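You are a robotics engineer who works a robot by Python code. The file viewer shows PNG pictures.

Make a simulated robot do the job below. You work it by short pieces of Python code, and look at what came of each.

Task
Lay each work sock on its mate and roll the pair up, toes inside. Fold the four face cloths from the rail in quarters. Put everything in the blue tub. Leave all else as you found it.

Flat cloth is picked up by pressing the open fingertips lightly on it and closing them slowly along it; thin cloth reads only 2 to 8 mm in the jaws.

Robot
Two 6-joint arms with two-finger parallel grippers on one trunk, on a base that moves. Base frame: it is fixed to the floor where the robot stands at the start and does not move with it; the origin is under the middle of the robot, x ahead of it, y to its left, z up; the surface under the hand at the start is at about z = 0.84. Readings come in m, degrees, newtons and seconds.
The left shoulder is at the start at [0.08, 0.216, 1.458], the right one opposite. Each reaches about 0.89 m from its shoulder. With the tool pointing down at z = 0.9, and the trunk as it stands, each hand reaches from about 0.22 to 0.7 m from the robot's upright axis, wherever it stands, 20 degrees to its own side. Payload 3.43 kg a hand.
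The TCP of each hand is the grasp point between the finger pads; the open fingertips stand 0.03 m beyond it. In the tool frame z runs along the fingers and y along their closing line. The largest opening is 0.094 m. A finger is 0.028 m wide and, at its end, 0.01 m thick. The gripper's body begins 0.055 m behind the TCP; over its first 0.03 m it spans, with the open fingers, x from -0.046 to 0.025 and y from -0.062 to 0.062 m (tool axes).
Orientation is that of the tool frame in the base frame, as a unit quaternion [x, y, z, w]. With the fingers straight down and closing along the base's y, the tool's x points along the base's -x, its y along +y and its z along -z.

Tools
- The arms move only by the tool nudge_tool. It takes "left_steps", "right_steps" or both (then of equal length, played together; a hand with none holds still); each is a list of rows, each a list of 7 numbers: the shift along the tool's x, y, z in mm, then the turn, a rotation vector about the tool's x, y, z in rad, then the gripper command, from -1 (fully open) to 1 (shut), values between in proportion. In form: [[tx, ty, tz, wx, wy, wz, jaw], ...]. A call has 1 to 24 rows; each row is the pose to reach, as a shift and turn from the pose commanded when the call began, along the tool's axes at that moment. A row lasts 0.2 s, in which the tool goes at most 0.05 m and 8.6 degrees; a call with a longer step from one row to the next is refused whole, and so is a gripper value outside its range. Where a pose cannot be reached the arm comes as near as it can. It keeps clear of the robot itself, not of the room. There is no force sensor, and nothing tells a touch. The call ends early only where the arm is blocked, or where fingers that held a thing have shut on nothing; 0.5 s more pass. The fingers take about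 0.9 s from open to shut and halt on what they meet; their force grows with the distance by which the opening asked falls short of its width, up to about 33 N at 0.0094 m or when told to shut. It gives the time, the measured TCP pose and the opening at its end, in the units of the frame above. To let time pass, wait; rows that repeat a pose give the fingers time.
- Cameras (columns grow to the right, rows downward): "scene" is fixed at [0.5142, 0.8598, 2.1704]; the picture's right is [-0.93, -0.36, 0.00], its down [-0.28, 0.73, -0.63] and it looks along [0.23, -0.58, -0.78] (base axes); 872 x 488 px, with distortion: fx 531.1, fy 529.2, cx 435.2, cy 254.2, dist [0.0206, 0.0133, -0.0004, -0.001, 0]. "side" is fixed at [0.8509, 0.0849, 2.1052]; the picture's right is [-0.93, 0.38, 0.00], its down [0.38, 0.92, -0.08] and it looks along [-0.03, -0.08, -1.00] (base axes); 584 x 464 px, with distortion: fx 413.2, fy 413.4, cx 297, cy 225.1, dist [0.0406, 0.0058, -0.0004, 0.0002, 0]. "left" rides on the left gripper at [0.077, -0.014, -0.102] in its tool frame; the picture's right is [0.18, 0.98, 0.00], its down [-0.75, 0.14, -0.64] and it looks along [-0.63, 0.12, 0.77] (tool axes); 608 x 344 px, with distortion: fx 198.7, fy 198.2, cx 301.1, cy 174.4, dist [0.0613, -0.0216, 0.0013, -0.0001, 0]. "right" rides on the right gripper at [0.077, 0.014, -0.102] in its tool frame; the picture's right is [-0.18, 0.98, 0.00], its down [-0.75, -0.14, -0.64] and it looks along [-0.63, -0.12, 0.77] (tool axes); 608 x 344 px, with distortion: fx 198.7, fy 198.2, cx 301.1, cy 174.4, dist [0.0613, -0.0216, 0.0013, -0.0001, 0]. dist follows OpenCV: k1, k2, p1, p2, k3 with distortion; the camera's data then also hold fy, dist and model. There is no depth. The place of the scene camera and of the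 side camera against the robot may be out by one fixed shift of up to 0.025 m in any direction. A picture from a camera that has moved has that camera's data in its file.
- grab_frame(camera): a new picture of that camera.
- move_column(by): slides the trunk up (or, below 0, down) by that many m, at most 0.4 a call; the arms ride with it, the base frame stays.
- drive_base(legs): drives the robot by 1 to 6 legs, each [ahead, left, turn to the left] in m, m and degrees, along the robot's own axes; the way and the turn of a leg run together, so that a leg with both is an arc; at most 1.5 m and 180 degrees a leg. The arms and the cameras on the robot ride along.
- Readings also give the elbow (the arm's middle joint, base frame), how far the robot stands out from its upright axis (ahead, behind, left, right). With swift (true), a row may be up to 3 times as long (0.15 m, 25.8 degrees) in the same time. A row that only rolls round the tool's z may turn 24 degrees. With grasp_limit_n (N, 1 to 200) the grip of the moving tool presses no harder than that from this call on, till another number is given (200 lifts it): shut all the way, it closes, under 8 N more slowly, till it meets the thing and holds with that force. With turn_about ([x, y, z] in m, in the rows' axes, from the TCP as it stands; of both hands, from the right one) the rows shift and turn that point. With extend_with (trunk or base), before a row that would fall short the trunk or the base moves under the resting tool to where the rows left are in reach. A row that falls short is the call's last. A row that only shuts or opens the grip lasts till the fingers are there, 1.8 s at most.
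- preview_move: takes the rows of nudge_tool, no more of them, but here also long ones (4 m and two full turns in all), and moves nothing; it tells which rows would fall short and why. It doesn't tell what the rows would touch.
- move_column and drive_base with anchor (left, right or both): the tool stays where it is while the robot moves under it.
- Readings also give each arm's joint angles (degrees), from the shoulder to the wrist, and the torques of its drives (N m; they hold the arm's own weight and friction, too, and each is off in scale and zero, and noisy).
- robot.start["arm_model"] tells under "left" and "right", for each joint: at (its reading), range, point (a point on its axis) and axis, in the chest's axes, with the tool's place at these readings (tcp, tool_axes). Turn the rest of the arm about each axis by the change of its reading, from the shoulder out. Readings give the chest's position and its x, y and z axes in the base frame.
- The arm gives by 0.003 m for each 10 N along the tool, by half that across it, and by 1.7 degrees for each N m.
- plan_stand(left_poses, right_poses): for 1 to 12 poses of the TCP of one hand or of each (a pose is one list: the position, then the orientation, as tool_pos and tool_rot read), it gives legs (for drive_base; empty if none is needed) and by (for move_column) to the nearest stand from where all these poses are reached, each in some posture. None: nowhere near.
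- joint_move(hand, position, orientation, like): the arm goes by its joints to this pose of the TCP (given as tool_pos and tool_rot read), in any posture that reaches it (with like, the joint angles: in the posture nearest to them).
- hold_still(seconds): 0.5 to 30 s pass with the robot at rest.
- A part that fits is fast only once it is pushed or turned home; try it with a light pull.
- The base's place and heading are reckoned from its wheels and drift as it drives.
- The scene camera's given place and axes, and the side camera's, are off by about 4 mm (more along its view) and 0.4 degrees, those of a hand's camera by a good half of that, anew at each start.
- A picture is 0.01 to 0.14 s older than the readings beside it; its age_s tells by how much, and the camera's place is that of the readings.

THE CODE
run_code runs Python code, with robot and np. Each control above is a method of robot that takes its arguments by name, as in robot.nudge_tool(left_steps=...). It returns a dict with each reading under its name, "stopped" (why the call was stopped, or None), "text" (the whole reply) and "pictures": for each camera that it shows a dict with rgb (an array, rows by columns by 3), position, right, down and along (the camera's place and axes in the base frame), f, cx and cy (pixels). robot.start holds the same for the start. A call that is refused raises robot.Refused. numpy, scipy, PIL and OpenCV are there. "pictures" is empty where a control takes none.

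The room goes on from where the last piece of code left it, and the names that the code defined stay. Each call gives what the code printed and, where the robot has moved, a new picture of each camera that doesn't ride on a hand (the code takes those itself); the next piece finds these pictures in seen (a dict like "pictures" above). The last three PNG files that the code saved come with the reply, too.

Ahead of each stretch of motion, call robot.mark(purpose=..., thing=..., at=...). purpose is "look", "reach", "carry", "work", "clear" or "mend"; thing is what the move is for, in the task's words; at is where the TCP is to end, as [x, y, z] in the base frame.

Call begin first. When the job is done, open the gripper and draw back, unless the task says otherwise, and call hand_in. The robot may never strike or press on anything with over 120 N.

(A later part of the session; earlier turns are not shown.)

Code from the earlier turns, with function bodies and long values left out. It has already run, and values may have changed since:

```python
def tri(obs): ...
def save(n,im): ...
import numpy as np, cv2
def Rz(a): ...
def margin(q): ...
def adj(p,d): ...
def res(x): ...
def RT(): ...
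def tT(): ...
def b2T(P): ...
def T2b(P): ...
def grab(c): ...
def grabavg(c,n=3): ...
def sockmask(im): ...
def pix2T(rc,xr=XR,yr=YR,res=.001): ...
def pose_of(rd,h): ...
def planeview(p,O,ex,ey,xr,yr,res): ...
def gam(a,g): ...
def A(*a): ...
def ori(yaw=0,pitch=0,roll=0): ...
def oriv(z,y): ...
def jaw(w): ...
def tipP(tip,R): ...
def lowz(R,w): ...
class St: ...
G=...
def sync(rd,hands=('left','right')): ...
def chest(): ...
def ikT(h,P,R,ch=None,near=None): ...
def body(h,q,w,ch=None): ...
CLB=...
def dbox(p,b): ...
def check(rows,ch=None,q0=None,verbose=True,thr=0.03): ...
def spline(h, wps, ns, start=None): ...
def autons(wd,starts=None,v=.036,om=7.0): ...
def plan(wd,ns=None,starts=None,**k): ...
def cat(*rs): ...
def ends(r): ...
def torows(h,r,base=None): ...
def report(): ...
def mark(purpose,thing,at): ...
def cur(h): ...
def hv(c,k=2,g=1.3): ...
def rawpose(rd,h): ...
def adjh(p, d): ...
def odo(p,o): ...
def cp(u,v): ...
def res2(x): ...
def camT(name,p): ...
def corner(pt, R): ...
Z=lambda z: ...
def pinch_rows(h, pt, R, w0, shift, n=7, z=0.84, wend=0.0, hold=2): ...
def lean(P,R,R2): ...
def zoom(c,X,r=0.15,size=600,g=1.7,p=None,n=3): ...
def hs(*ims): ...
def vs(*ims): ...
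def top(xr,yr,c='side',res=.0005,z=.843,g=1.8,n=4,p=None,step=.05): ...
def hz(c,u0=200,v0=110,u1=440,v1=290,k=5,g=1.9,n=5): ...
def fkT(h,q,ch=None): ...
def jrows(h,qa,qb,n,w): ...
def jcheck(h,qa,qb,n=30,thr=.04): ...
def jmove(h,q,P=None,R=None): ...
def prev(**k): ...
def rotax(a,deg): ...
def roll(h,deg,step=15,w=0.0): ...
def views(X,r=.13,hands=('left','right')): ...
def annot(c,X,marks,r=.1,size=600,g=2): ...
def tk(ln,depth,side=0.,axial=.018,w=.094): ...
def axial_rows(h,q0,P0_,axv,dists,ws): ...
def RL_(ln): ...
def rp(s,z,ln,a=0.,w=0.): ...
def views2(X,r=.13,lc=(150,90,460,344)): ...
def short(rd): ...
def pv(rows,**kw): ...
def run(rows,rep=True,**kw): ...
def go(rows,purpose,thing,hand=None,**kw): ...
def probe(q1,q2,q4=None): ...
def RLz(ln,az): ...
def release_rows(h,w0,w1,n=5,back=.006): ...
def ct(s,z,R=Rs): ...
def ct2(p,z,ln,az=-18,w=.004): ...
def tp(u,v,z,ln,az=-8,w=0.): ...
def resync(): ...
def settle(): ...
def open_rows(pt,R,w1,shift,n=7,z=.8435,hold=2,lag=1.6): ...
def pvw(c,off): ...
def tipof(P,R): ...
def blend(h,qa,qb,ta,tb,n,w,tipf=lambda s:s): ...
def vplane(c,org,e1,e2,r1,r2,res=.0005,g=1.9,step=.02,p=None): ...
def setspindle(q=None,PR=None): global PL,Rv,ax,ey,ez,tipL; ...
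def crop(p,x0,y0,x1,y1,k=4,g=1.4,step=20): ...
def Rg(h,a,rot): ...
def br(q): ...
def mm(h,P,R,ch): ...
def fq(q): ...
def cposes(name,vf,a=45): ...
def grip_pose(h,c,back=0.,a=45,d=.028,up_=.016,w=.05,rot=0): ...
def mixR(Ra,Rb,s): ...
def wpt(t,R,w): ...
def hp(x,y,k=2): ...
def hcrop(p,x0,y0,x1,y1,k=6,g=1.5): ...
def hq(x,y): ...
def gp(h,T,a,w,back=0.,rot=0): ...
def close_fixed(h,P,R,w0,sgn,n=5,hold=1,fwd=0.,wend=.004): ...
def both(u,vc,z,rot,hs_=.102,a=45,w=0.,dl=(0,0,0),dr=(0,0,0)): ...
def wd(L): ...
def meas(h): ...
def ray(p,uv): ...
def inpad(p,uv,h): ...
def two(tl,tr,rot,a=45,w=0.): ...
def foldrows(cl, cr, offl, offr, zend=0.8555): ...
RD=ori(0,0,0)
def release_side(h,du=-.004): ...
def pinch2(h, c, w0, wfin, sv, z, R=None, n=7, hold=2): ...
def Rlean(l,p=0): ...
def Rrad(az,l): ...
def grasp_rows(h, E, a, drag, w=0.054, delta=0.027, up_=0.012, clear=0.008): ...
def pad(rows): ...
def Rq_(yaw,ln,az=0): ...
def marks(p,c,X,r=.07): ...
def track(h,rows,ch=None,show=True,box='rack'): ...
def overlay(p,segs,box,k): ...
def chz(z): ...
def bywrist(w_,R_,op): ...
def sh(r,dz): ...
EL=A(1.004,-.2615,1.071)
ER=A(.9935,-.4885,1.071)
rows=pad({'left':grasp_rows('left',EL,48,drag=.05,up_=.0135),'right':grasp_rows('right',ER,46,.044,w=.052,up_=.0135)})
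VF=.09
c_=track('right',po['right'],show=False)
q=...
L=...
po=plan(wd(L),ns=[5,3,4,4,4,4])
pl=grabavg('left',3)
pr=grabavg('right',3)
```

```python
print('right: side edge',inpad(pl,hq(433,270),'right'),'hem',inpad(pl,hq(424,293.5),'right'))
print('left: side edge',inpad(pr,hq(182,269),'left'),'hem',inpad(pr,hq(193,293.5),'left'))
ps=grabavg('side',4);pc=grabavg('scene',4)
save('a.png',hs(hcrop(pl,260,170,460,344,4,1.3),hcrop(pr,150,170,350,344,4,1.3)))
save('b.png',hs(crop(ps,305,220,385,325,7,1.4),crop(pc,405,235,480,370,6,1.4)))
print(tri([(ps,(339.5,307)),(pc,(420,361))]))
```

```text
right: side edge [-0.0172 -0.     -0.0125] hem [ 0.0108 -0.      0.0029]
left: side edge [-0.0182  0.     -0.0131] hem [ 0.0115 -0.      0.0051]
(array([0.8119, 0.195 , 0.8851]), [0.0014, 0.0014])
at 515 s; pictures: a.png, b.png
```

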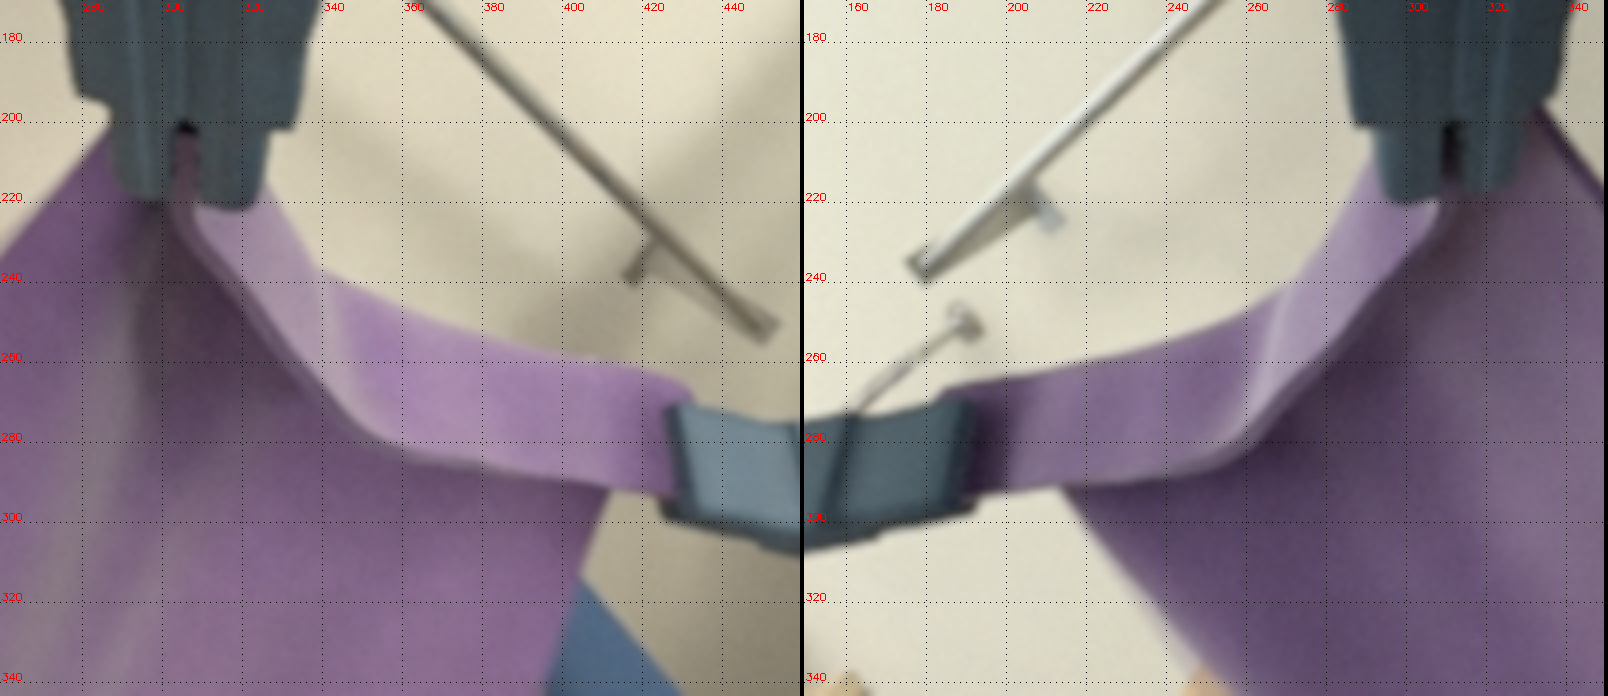

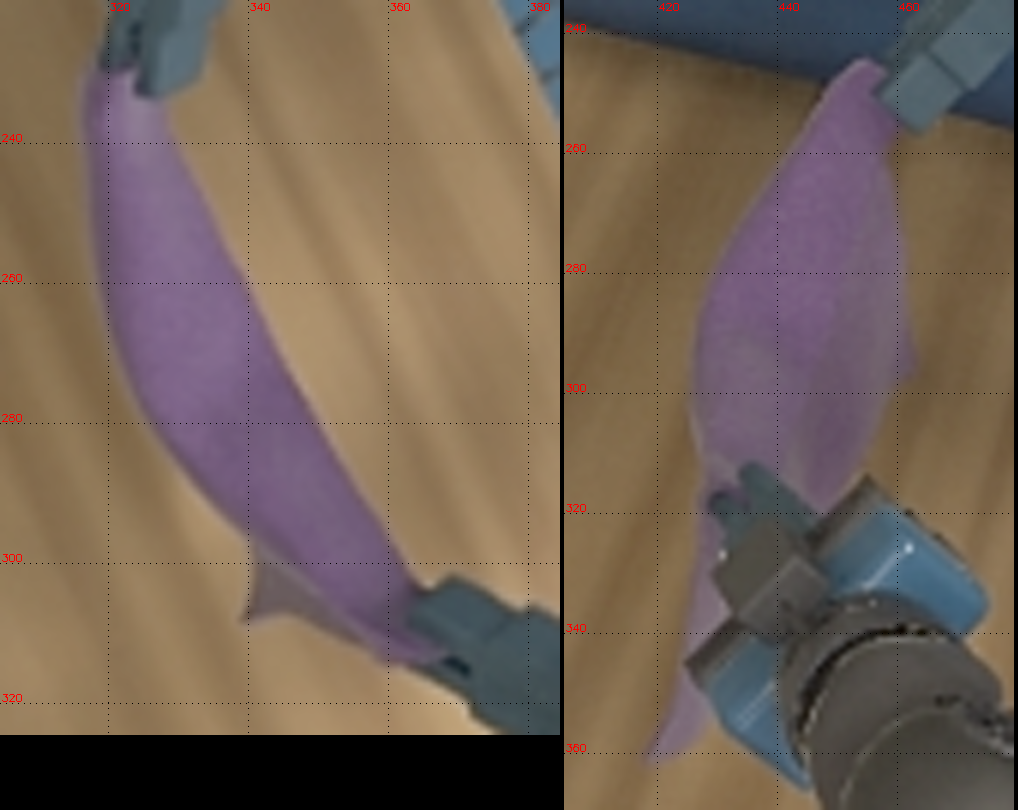

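```python
def onx(p,uv,h,x):
    t,R_=meas(h);d=ray(p,uv)[0];s=((t+x*R_[:,0]-p['position'])@R_[:,0])/(d@R_[:,0]);return ((p['position']+s*d-t)@R_).round(4)
print(onx(pl,hq(305.5,203),'left',.011),onx(pr,hq(311,212),'right',.011))
L=[both(.785,VF,1.059,48,.103),both(.828,VF,1.021,52,.103),both(.873,VF,.98,56,.103),both(.908,VF,.945,60,.103)]
go(plan(wd(L),ns=[3,3,3,3]),'work','purple face cloth',hand='right')
ps=grabavg('side',5)
save('a.png',top((.72,.98),(-.08,.26),'side',res=.0003,z=.843,g=1.4,p=ps,step=.02))
save('b.png',zoom('scene',A(.85,VF,.88),.2,800,1.5,n=3))
```

```text
[ 0.011   0.0001 -0.0179] [ 0.011   0.0005 -0.0058]
rows 12 | close: []
  left min margin 8 at row 0 [37.0, -4.0, 0.0, 125.0, 64.0, -107.0, -26.0] end [24.0, 15.0, 0.0, 79.0, 52.0, -91.0, -34.0] max dq 5
  right min margin 15 at row 0 [-18.0, -11.0, 0.0, 132.0, 34.0, -72.0, 3.0] end [-11.0, 10.0, 0.0, 86.0, 44.0, -66.0, -10.0] max dq 5
left tip [0.9087 0.1947 0.9447] err mm [ 0.7  1.7 -0.4] deg 0.2 open 0.0034 q [24.4, 15.3, 0.0, 79.3, 52.2, -90.6, -34.0] tq [0.72, 13.53, 0.78, 6.75, 0.88, -0.08, 0.16]
right tip [ 0.9088 -0.0111  0.9441] err mm [ 0.8  1.9 -0.9] deg 0.2 open 0.0032 q [-10.9, 10.5, 0.0, 85.8, 43.6, -66.0, -9.6] tq [-0.43, 16.13, 0.86, 8.43, 1.17, 0.6, 0.06]
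t 518.7 chest [ 0.333 -0.038  1.44 ] stopped None
at 519 s; pictures: scene, side, a.png, b.png
```

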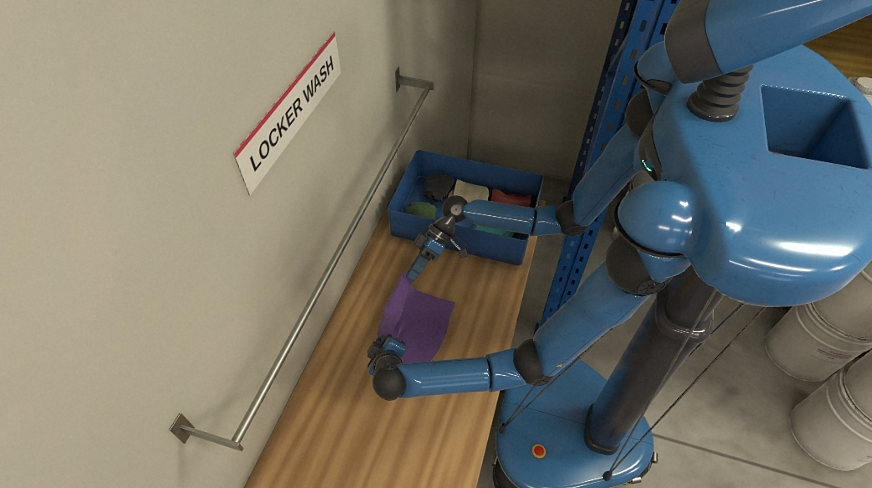

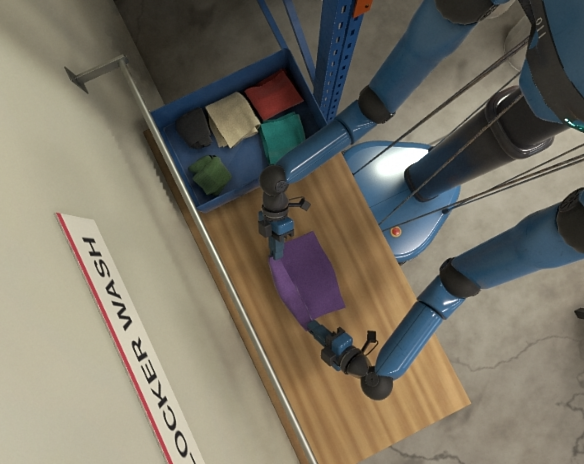

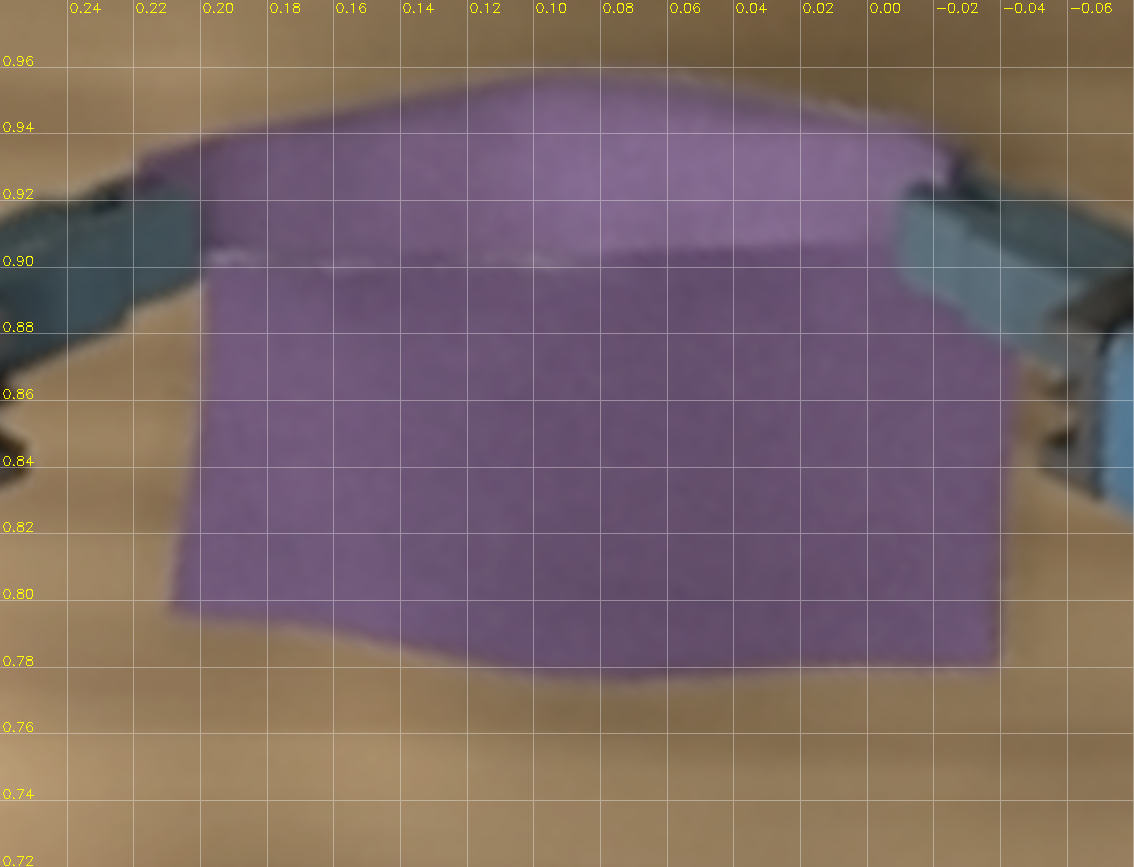

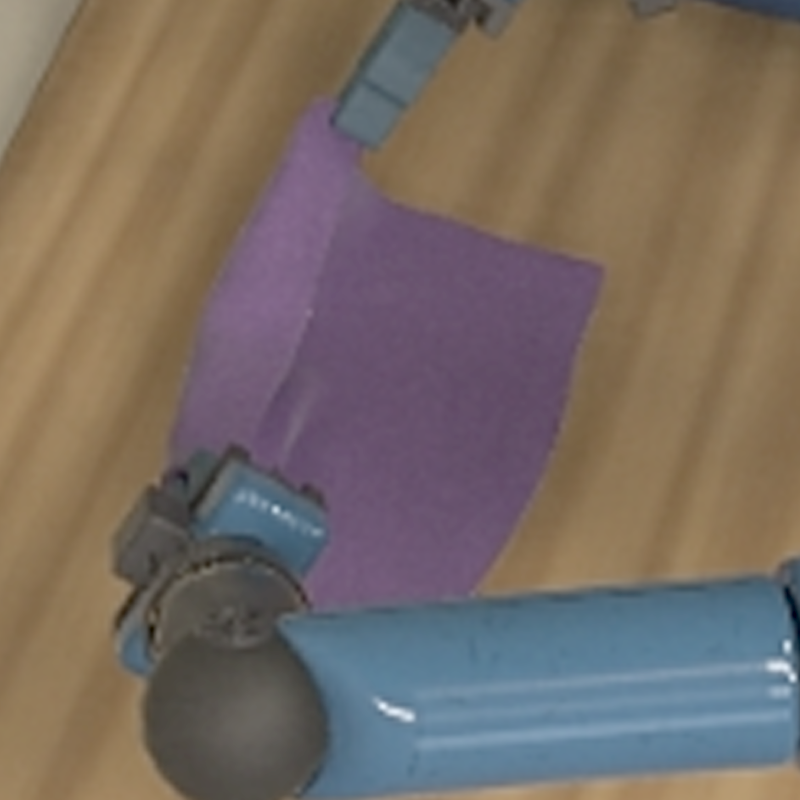

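```python
rows=foldrows((.797-.009,.208),(.778-.007,-.039),(.011,.016),(.011,.009),zend=.8538)
go(rows,'work','purple face cloth',hand='right')
ps=grabavg('side',5);pl=grabavg('left',3);pr=grabavg('right',3)
save('a.png',top((.72,.98),(-.08,.26),'side',res=.0003,z=.846,g=1.4,p=ps,step=.02))
save('b.png',hs(hcrop(pl,240,160,480,344,3,1.4),hcrop(pr,130,160,370,344,3,1.4)))
```

```text
rows 11 | close: [(('left', 'table', 'tip'), 0.009, 'tip', 10), (('right', 'table', 'tip'), 0.009, 'tip', 10)]
  left min margin 15 at row 8 [25.0, 9.0, 0.0, 80.0, 41.0, -100.0, -24.0] end [25.0, 9.0, 0.0, 76.0, 40.0, -100.0, -25.0] max dq 2
  right min margin 37 at row 8 [-11.0, 1.0, 0.0, 89.0, 41.0, -78.0, 3.0] end [-11.0, 2.0, 0.0, 86.0, 41.0, -77.0, 3.0] max dq 2
left tip [0.7987 0.1923 0.8535] err mm [-0.1  0.5 -0.4] deg 0.6 open 0.0037 q [25.4, 9.5, 0.0, 75.9, 40.2, -99.9, -24.9] tq [2.16, 12.96, 0.56, 5.77, 0.0, -0.32, 0.19]
right tip [ 0.782  -0.0274  0.8535] err mm [ 0.1  2.6 -0.3] deg 0.3 open 0.0032 q [-11.3, 1.8, 0.0, 85.6, 41.5, -77.2, 2.9] tq [0.45, 12.18, 0.88, 7.24, 0.41, 0.01, 0.09]
t 521.3 chest [ 0.332 -0.038  1.44 ] stopped None
at 521 s; pictures: scene, side, a.png, b.png
```

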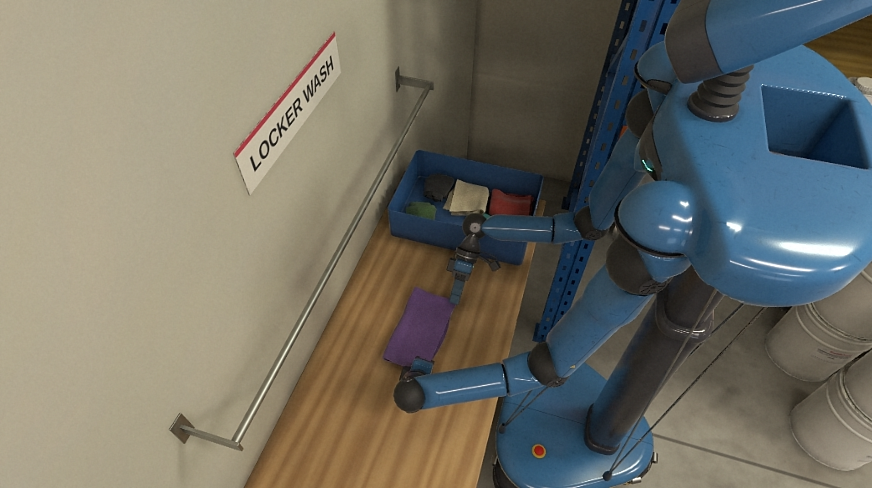

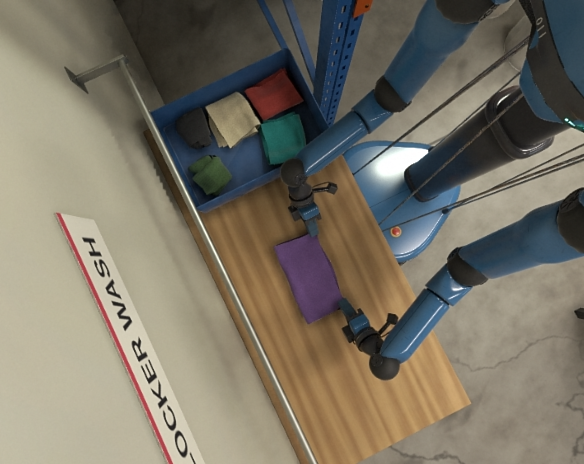

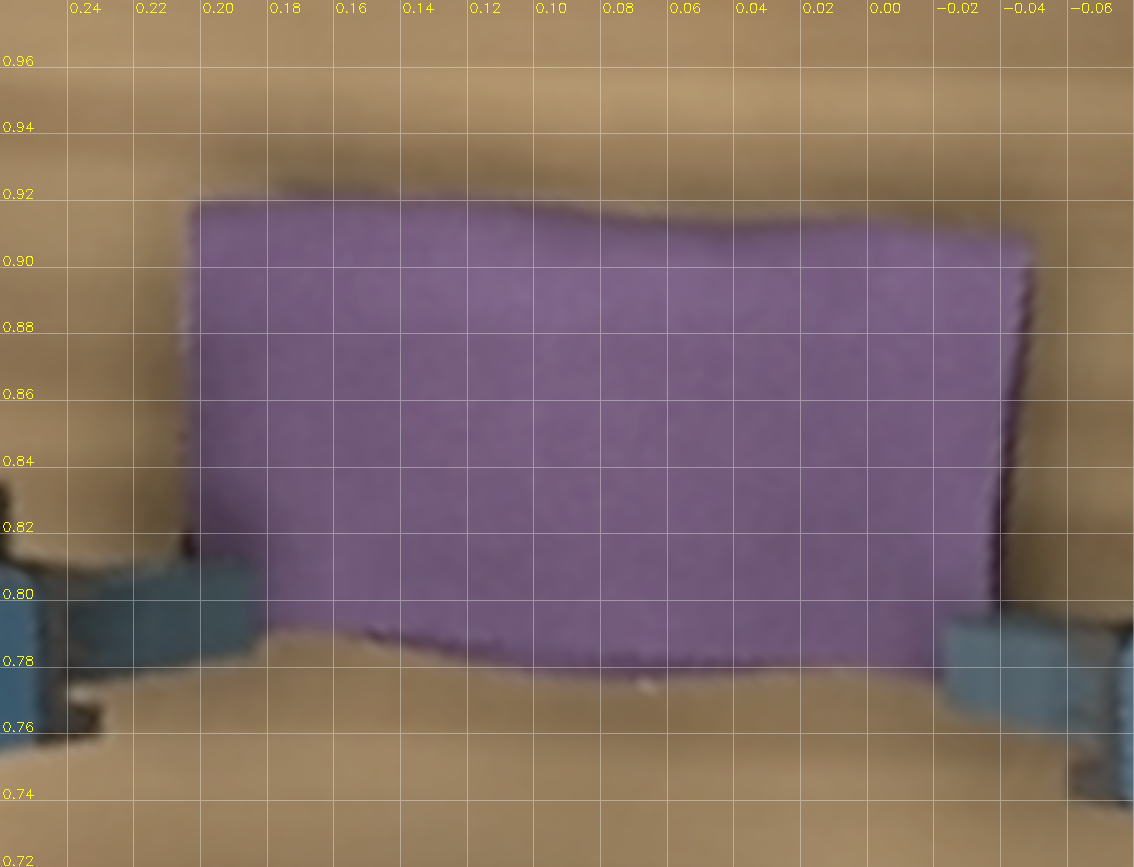

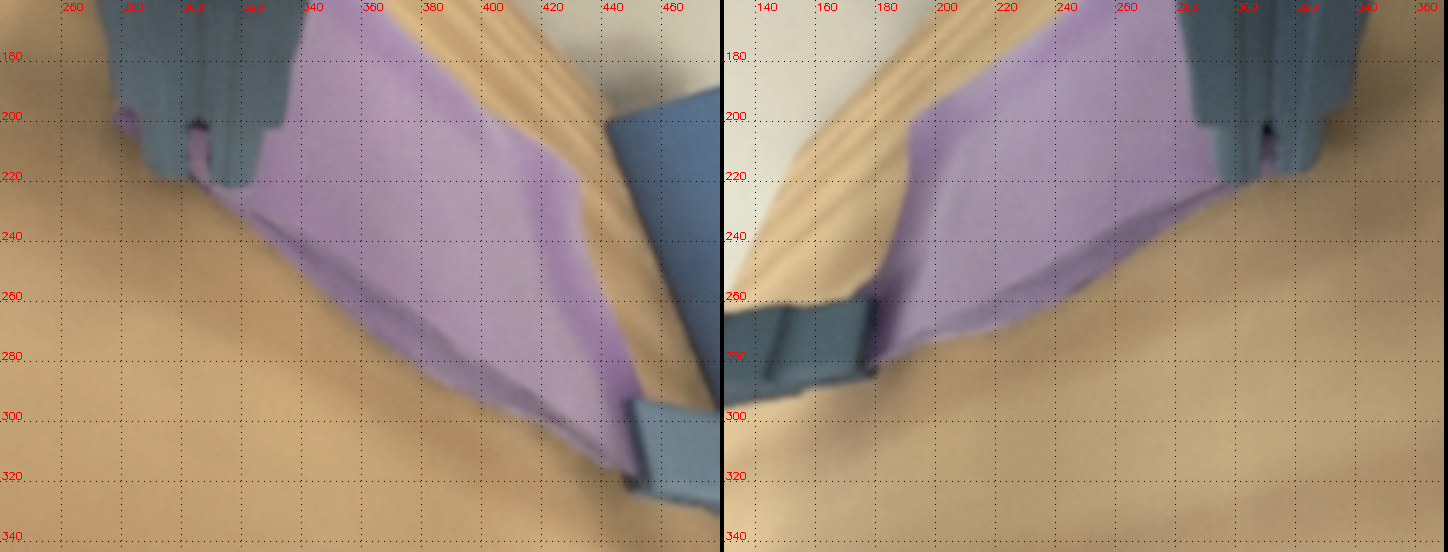

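```python
rl_=release_side('left',-.002);rr_=release_side('right',-.002)
cP=(.845,.0765)
Rr0=rr_[-1][1]
tl=tipof(*rl_[-1][:2]);tr=tipof(*rr_[-1][:2]);print(tl,tr)
nx=plan({'left':[wpt(tl+A(.008,.018,.045),Rg('left',43,72),.03),wpt((.85,.285,1.0),Rg('left',45,45),.06)],
         'right':[wpt(tr+A(.015,.012,.04),mixR(Rr0,RD,.4),.04),wpt((cP[0],cP[1],.89),RD,.064)]},ns=[3,5],starts={'left':rl_[-1],'right':rr_[-1]})
ok=go({'left':rl_,'right':rr_},'clear','purple face cloth',hand='right')
if ok: go(nx,'reach','purple face cloth',hand='right')
ps=grabavg('side',5);pr=grabavg('right',3)
save('a.png',top((.72,.98),(-.08,.26),'side',res=.0003,z=.846,g=1.4,p=ps,step=.02))
save('b.png',top((.72,.98),(-.08,.26),'right',res=.0003,z=.846,g=1.2,p=pr,step=.02))
save('c.png',zoom('scene',A(.85,.08,.86),.18,800,1.5,n=3))
```

```text
[0.7966 0.2148 0.8725] [ 0.7796 -0.0528  0.8725]
rows 6 | close: [(('left', 'table', 'tip'), 0.006, 'tip', 1), (('right', 'table', 'tip'), 0.006, 'tip', 1)]
  left min margin 11 at row 5 [28.0, 10.0, 0.0, 79.0, 40.0, -104.0, -25.0] end [28.0, 10.0, 0.0, 79.0, 40.0, -104.0, -25.0] max dq 2
  right min margin 33 at row 5 [-7.0, 0.0, 0.0, 91.0, 41.0, -82.0, 3.0] end [-7.0, 0.0, 0.0, 91.0, 41.0, -82.0, 3.0] max dq 2
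left tip [0.7969 0.2163 0.8719] err mm [ 0.4  1.5 -0.6] deg 0.2 open 0.0208 q [28.4, 10.4, 0.0, 78.3, 39.6, -104.0, -25.3] tq [0.55, 11.91, 0.91, 5.7, 0.69, -0.48, 0.17]
right tip [ 0.7802 -0.0509  0.8726] err mm [0.6 1.8 0.1] deg 0.1 open 0.0211 q [-7.7, 0.4, 0.0, 90.6, 41.5, -82.2, 2.8] tq [-0.68, 11.5, 1.07, 8.1, 1.15, -0.02, 0.13]
t 524.0 chest [ 0.332 -0.038  1.44 ] stopped None
rows 8 | close: []
  left min margin 11 at row 2 [33.0, 7.0, 0.0, 89.0, 46.0, -104.0, -31.0] end [41.0, 11.0, 0.0, 91.0, 61.0, -100.0, -47.0] max dq 3
  right min margin 19 at row 5 [-29.0, 18.0, 0.0, 84.0, 8.0, -96.0, 30.0] end [-38.0, 33.0, 0.0, 58.0, -0.0, -91.0, 37.0] max dq 16
left tip [0.8502 0.2876 0.9991] err mm [ 0.2  2.5 -0.8] deg 0.2 open 0.0598 q [41.2, 10.8, 0.0, 90.5, 61.0, -100.4, -47.6] tq [0.51, 12.35, 0.27, 6.43, 0.9, -0.12, 0.19]
right tip [0.8454 0.0793 0.8899] err mm [ 0.4  2.9 -0.1] deg 0.2 open 0.0643 q [-37.9, 33.5, 0.0, 57.2, -0.1, -90.8, 37.7] tq [-0.39, 22.6, 0.52, 8.07, 0.16, -0.13, 0.1]
t 526.8 chest [ 0.332 -0.039  1.44 ] stopped None
at 527 s; pictures: scene, side, a.png, b.png, c.png
```

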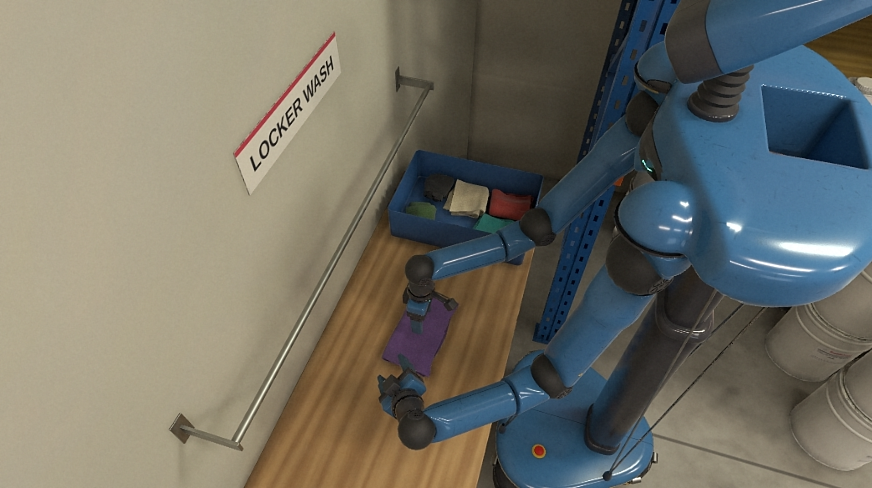

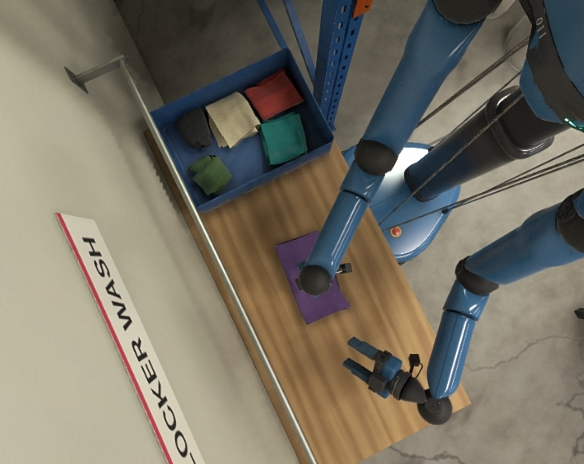

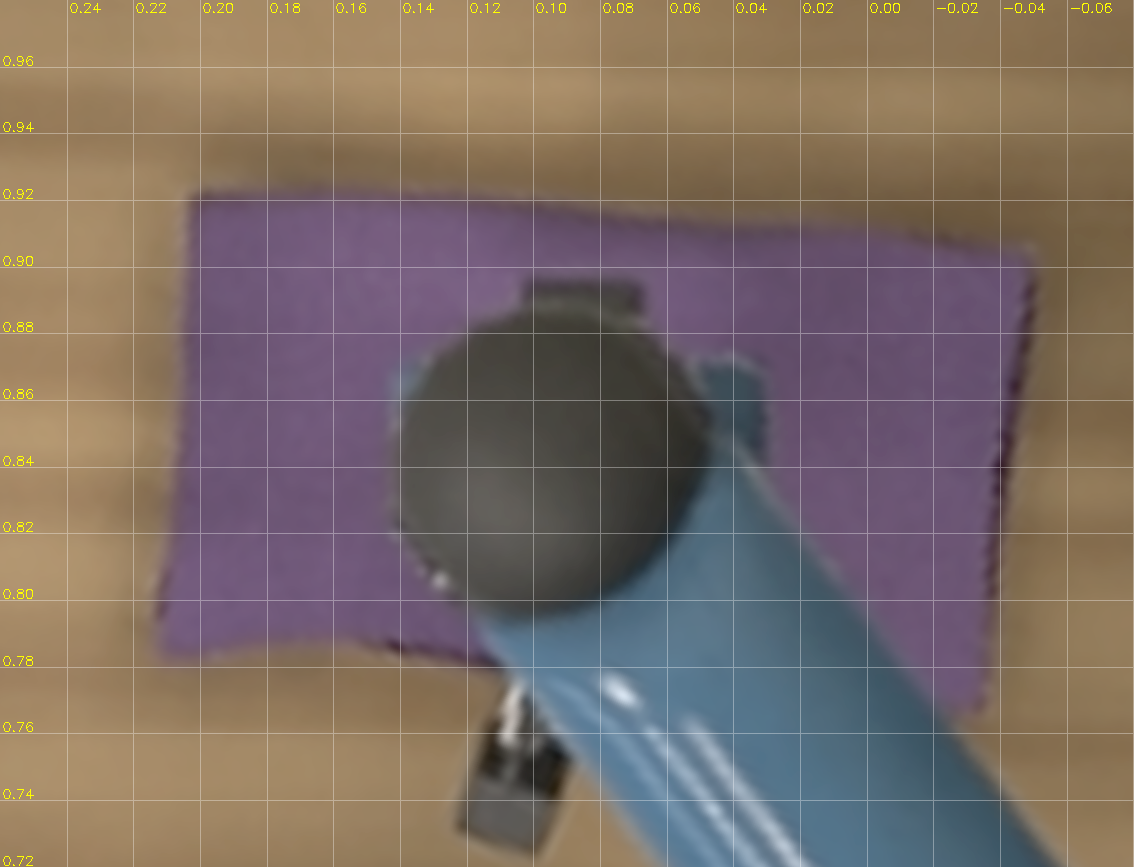

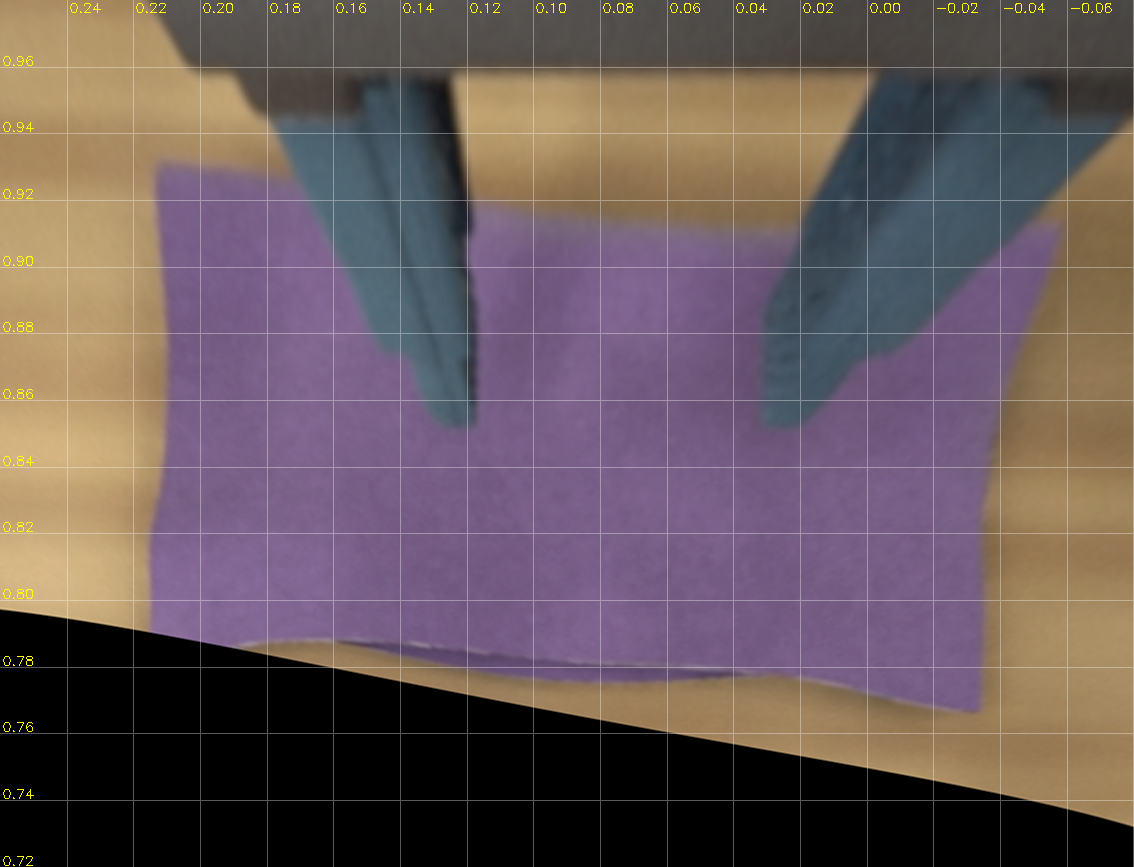

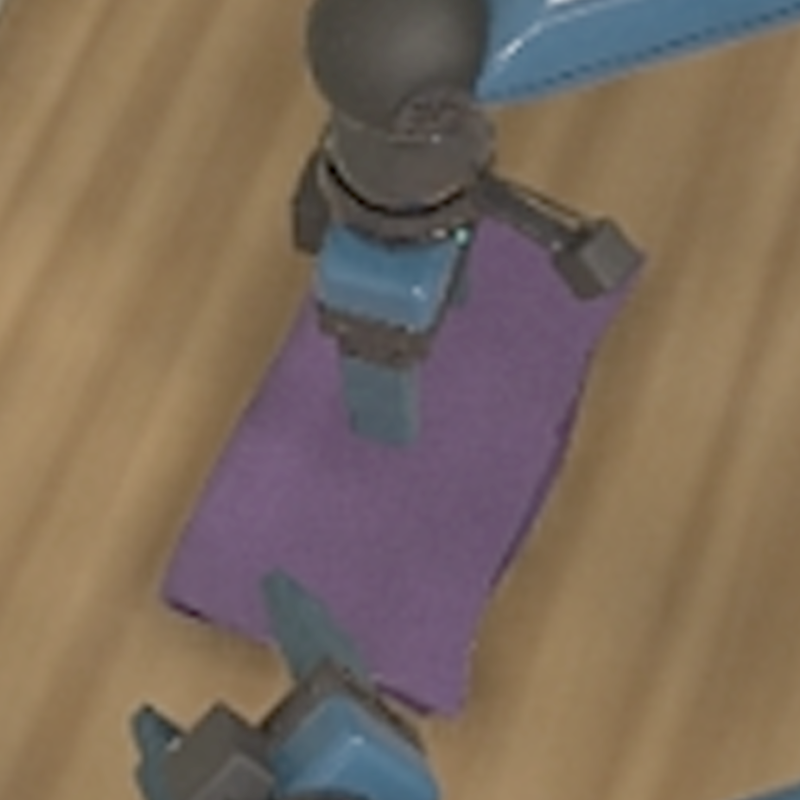

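```python
Rp=Rz(-4.5)@RD
c=(.843,.0793)
r=plan({'right':[wpt((c[0],c[1],.853),Rp,.064),wpt((c[0],c[1],.8425),Rp,.064)]},ns=[2,2])['right']
r+=pinch2('right',c,.064,.012,0,.8435,R=Rp,n=8)
go({'right':r},'reach','purple face cloth')
views2(A(.845,.08,.85),.17)
```

```text
rows 14 | close: [(('right', 'table', 'tip'), 0.003, 'tip', 3)]
  right min margin 29 at row 0 [-38.0, 34.0, 0.0, 53.0, -0.0, -86.0, 40.0] end [-38.0, 35.0, 0.0, 46.0, -0.0, -81.0, 42.0] max dq 4
left tip [0.8501 0.2878 0.9989] err mm [ 0.2  2.7 -1. ] deg 0.2 open 0.0598 q [41.2, 10.8, 0.0, 90.5, 61.0, -100.4, -47.7] tq [0.78, 12.17, 0.43, 5.68, 0.95, -0.07, 0.1]
right tip [0.8441 0.0838 0.8469] err mm [1.1 4.4 3.4] deg 0.3 open 0.0112 q [-38.2, 35.7, 0.0, 45.4, 0.1, -81.0, 42.7] tq [-0.53, 17.89, 0.57, 5.02, 0.2, -0.42, 0.01]
t 530.9 chest [ 0.331 -0.038  1.44 ] stopped None
at 531 s; pictures: scene, side, z.png
```

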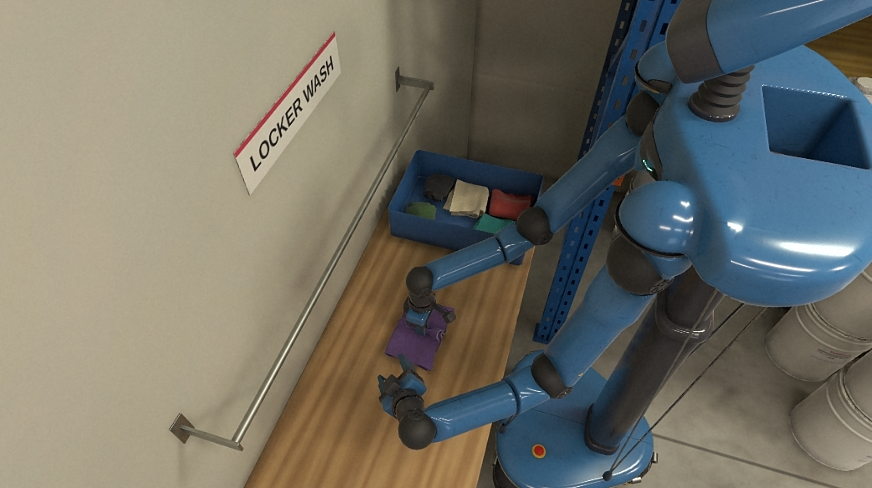

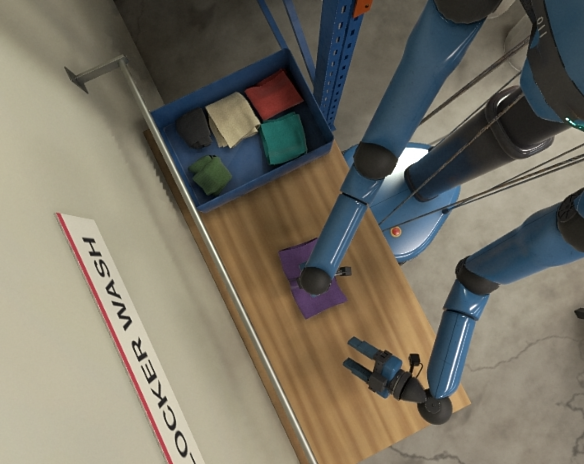

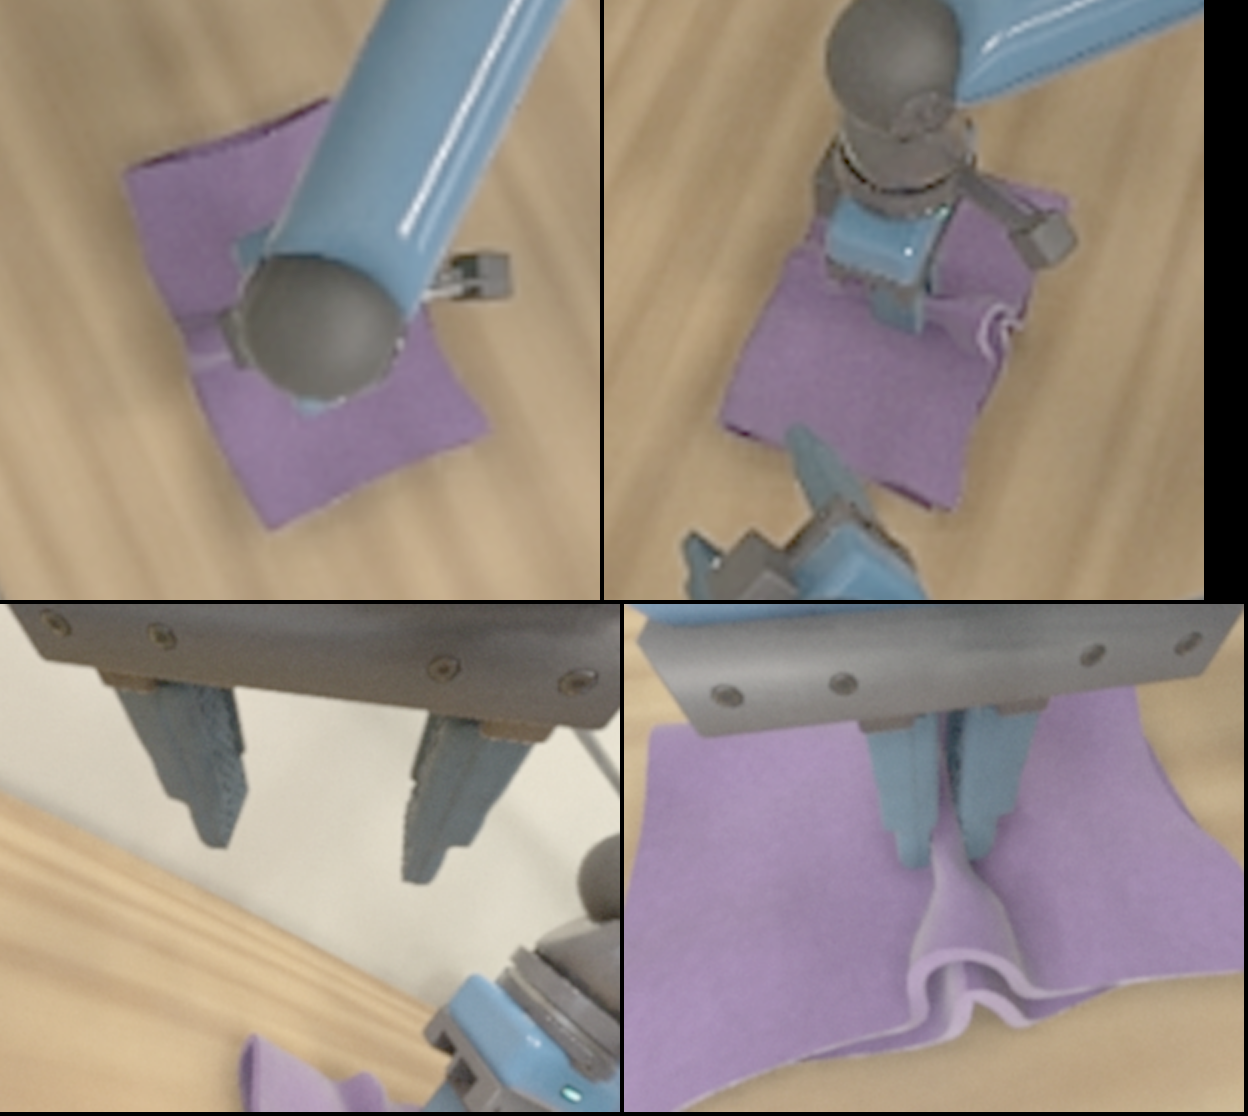

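```python
vC=-.321
r1=plan({'right':[wpt((c[0],c[1],.875),Rp,0),wpt((c[0],c[1],.94),Rp,0),wpt((c[0],c[1]-.003,.985),Rp,0)]},ns=[3,3,2])
W=[wpt((.838,.05,1.04),Rq_(8,18),0),wpt((.838,-.05,1.09),Rq_(36,34),0),wpt((.86,-.18,1.10),Rq_(68,41),0),wpt((.90,-.29,1.07),Rq_(88,42),0),wpt((.92,vC,1.012),Rq_(90,42),0)]
r2=plan({'right':W},ns=[3,5,5,4,3],starts={'right':r1['right'][-1]})
allr={'right':r1['right']+r2['right']};check(allr,thr=.03)
if pv(allr):
    if go(r1,'work','purple face cloth') and G.rd['right_opening']>.007:
        save('b.png',hs(zoom('scene',A(.845,.08,.93),.1,600,1.5,n=2),hcrop(grabavg('right',2),240,170,400,344,3,1.2)))
        go(r2,'carry','purple face cloth')
views2(A(.92,vC,.95),.17)
```

```text
rows 28 | close: [(('right', 'table', 'tip'), 0.011, 'tip', 0)]
  right min margin 6 at row 9 [-40.0, 27.0, 0.0, 91.0, -8.0, -109.0, 33.0] end [10.0, 3.0, 0.0, 113.0, 7.0, -75.0, -100.0] max dq 10
rows 8 | close: [(('right', 'table', 'tip'), 0.011, 'tip', 0)]
  right min margin 7 at row 7 [-38.0, 34.0, 0.0, 74.0, 0.0, -108.0, 42.0] end [-38.0, 34.0, 0.0, 74.0, 0.0, -108.0, 42.0] max dq 5
left tip [0.8505 0.2879 0.9987] err mm [ 0.6  2.8 -1.2] deg 0.2 open 0.0598 q [41.2, 10.8, 0.0, 90.5, 61.0, -100.4, -47.6] tq [0.87, 12.08, 1.08, 6.03, 0.91, -0.09, 0.18]
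right tip [0.8427 0.0782 0.9844] err mm [-0.2  1.9 -0.6] deg 0.3 open 0.01 q [-37.9, 33.7, 0.0, 73.8, 0.1, -107.7, 42.3] tq [0.06, 22.51, 1.43, 7.74, 0.18, -0.13, -0.04]
t 533.6 chest [ 0.332 -0.038  1.44 ] stopped None
rows 20 | close: []
  right min margin 6 at row 1 [-40.0, 27.0, 0.0, 92.0, -8.0, -109.0, 33.0] end [10.0, 3.0, 0.0, 113.0, 7.0, -75.0, -100.0] max dq 10
left tip [0.8505 0.2879 0.9987] err mm [ 0.6  2.8 -1.2] deg 0.2 open 0.0598 q [41.2, 10.8, 0.0, 90.5, 61.0, -100.4, -47.7] tq [0.57, 12.78, 0.71, 5.61, 0.96, -0.09, 0.09]
right tip [ 0.9197 -0.3188  1.0123] err mm [-0.3  2.3  0.3] deg 0.1 open 0.0092 q [10.0, 3.0, 0.0, 113.1, 7.0, -74.7, -99.5] tq [-0.71, 12.86, 0.56, 8.78, 0.15, 0.92, 0.03]
t 540.0 chest [ 0.332 -0.038  1.44 ] stopped None
at 541 s; pictures: scene, side, b.png, z.png
```

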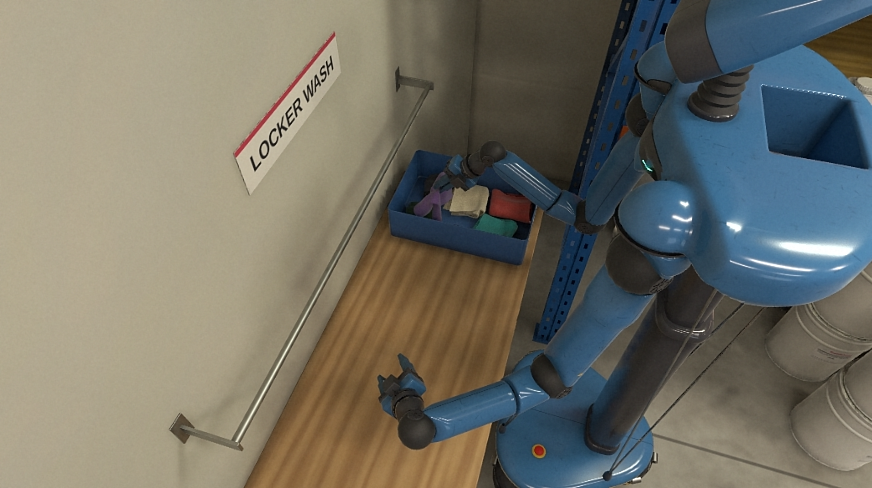

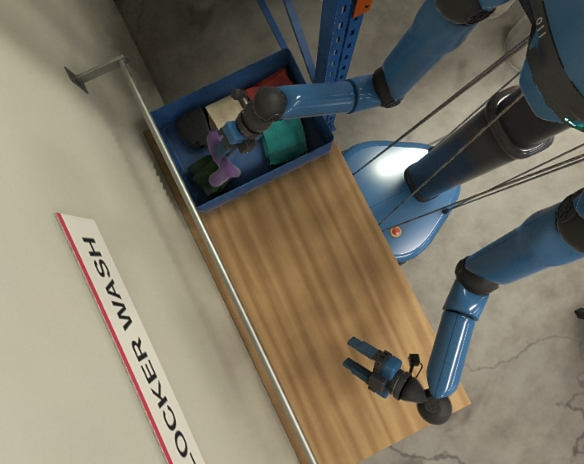

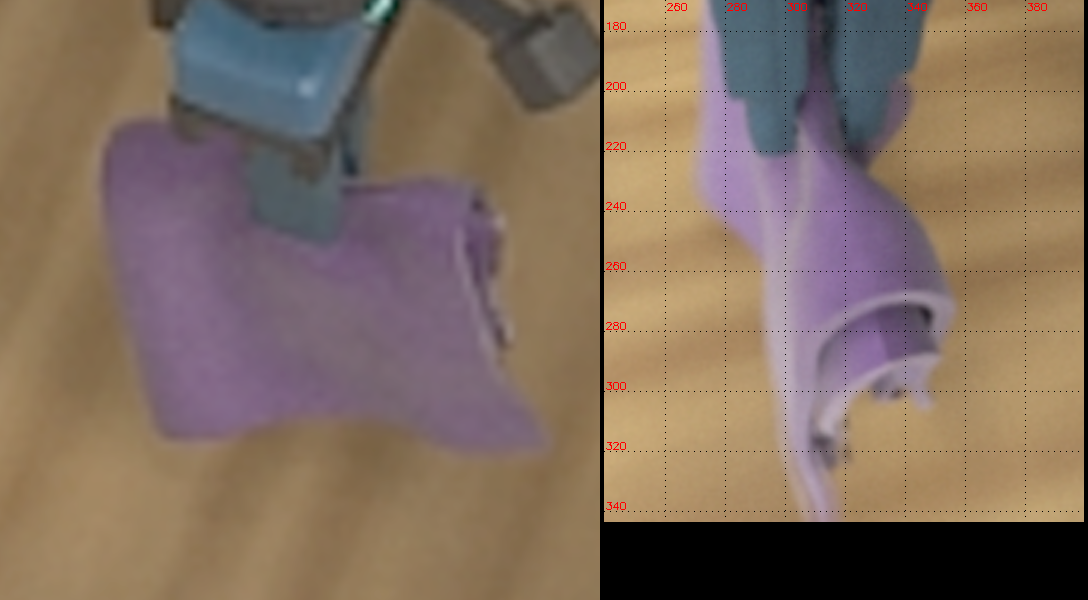

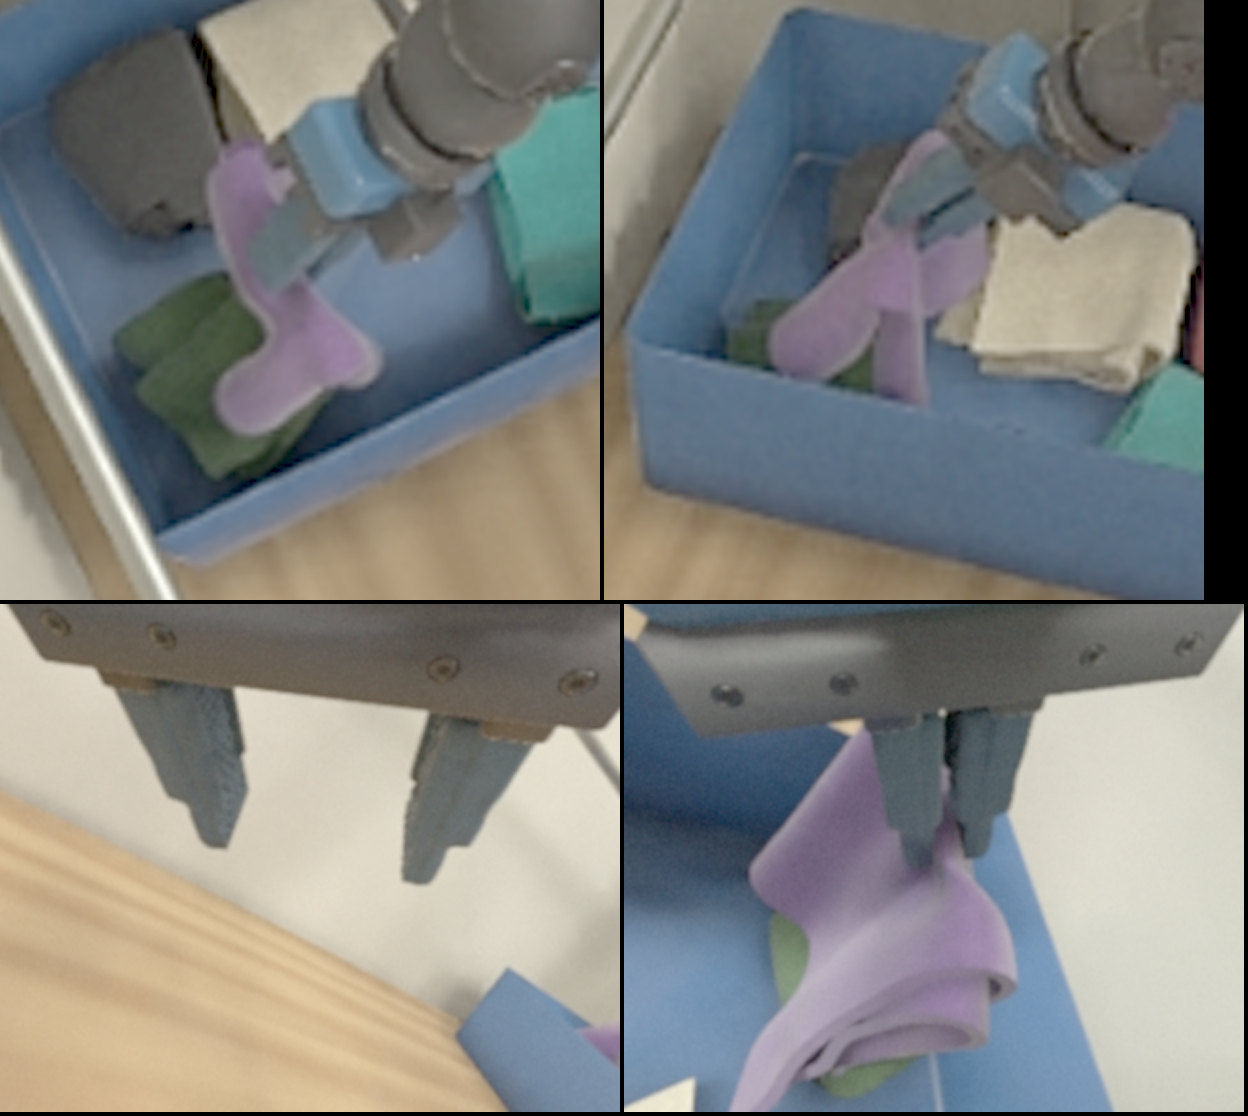

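```python
ps=grabavg('side',6);pc=grabavg('scene',6);pr=grabavg('right',3)
save('a.png',hs(crop(ps,190,115,260,200,10,1.4),crop(pc,400,160,470,235,11,1.4)))
save('b.png',hcrop(pr,170,150,370,344,5,1.3))
```

```text
at 541 s; pictures: a.png, b.png
```

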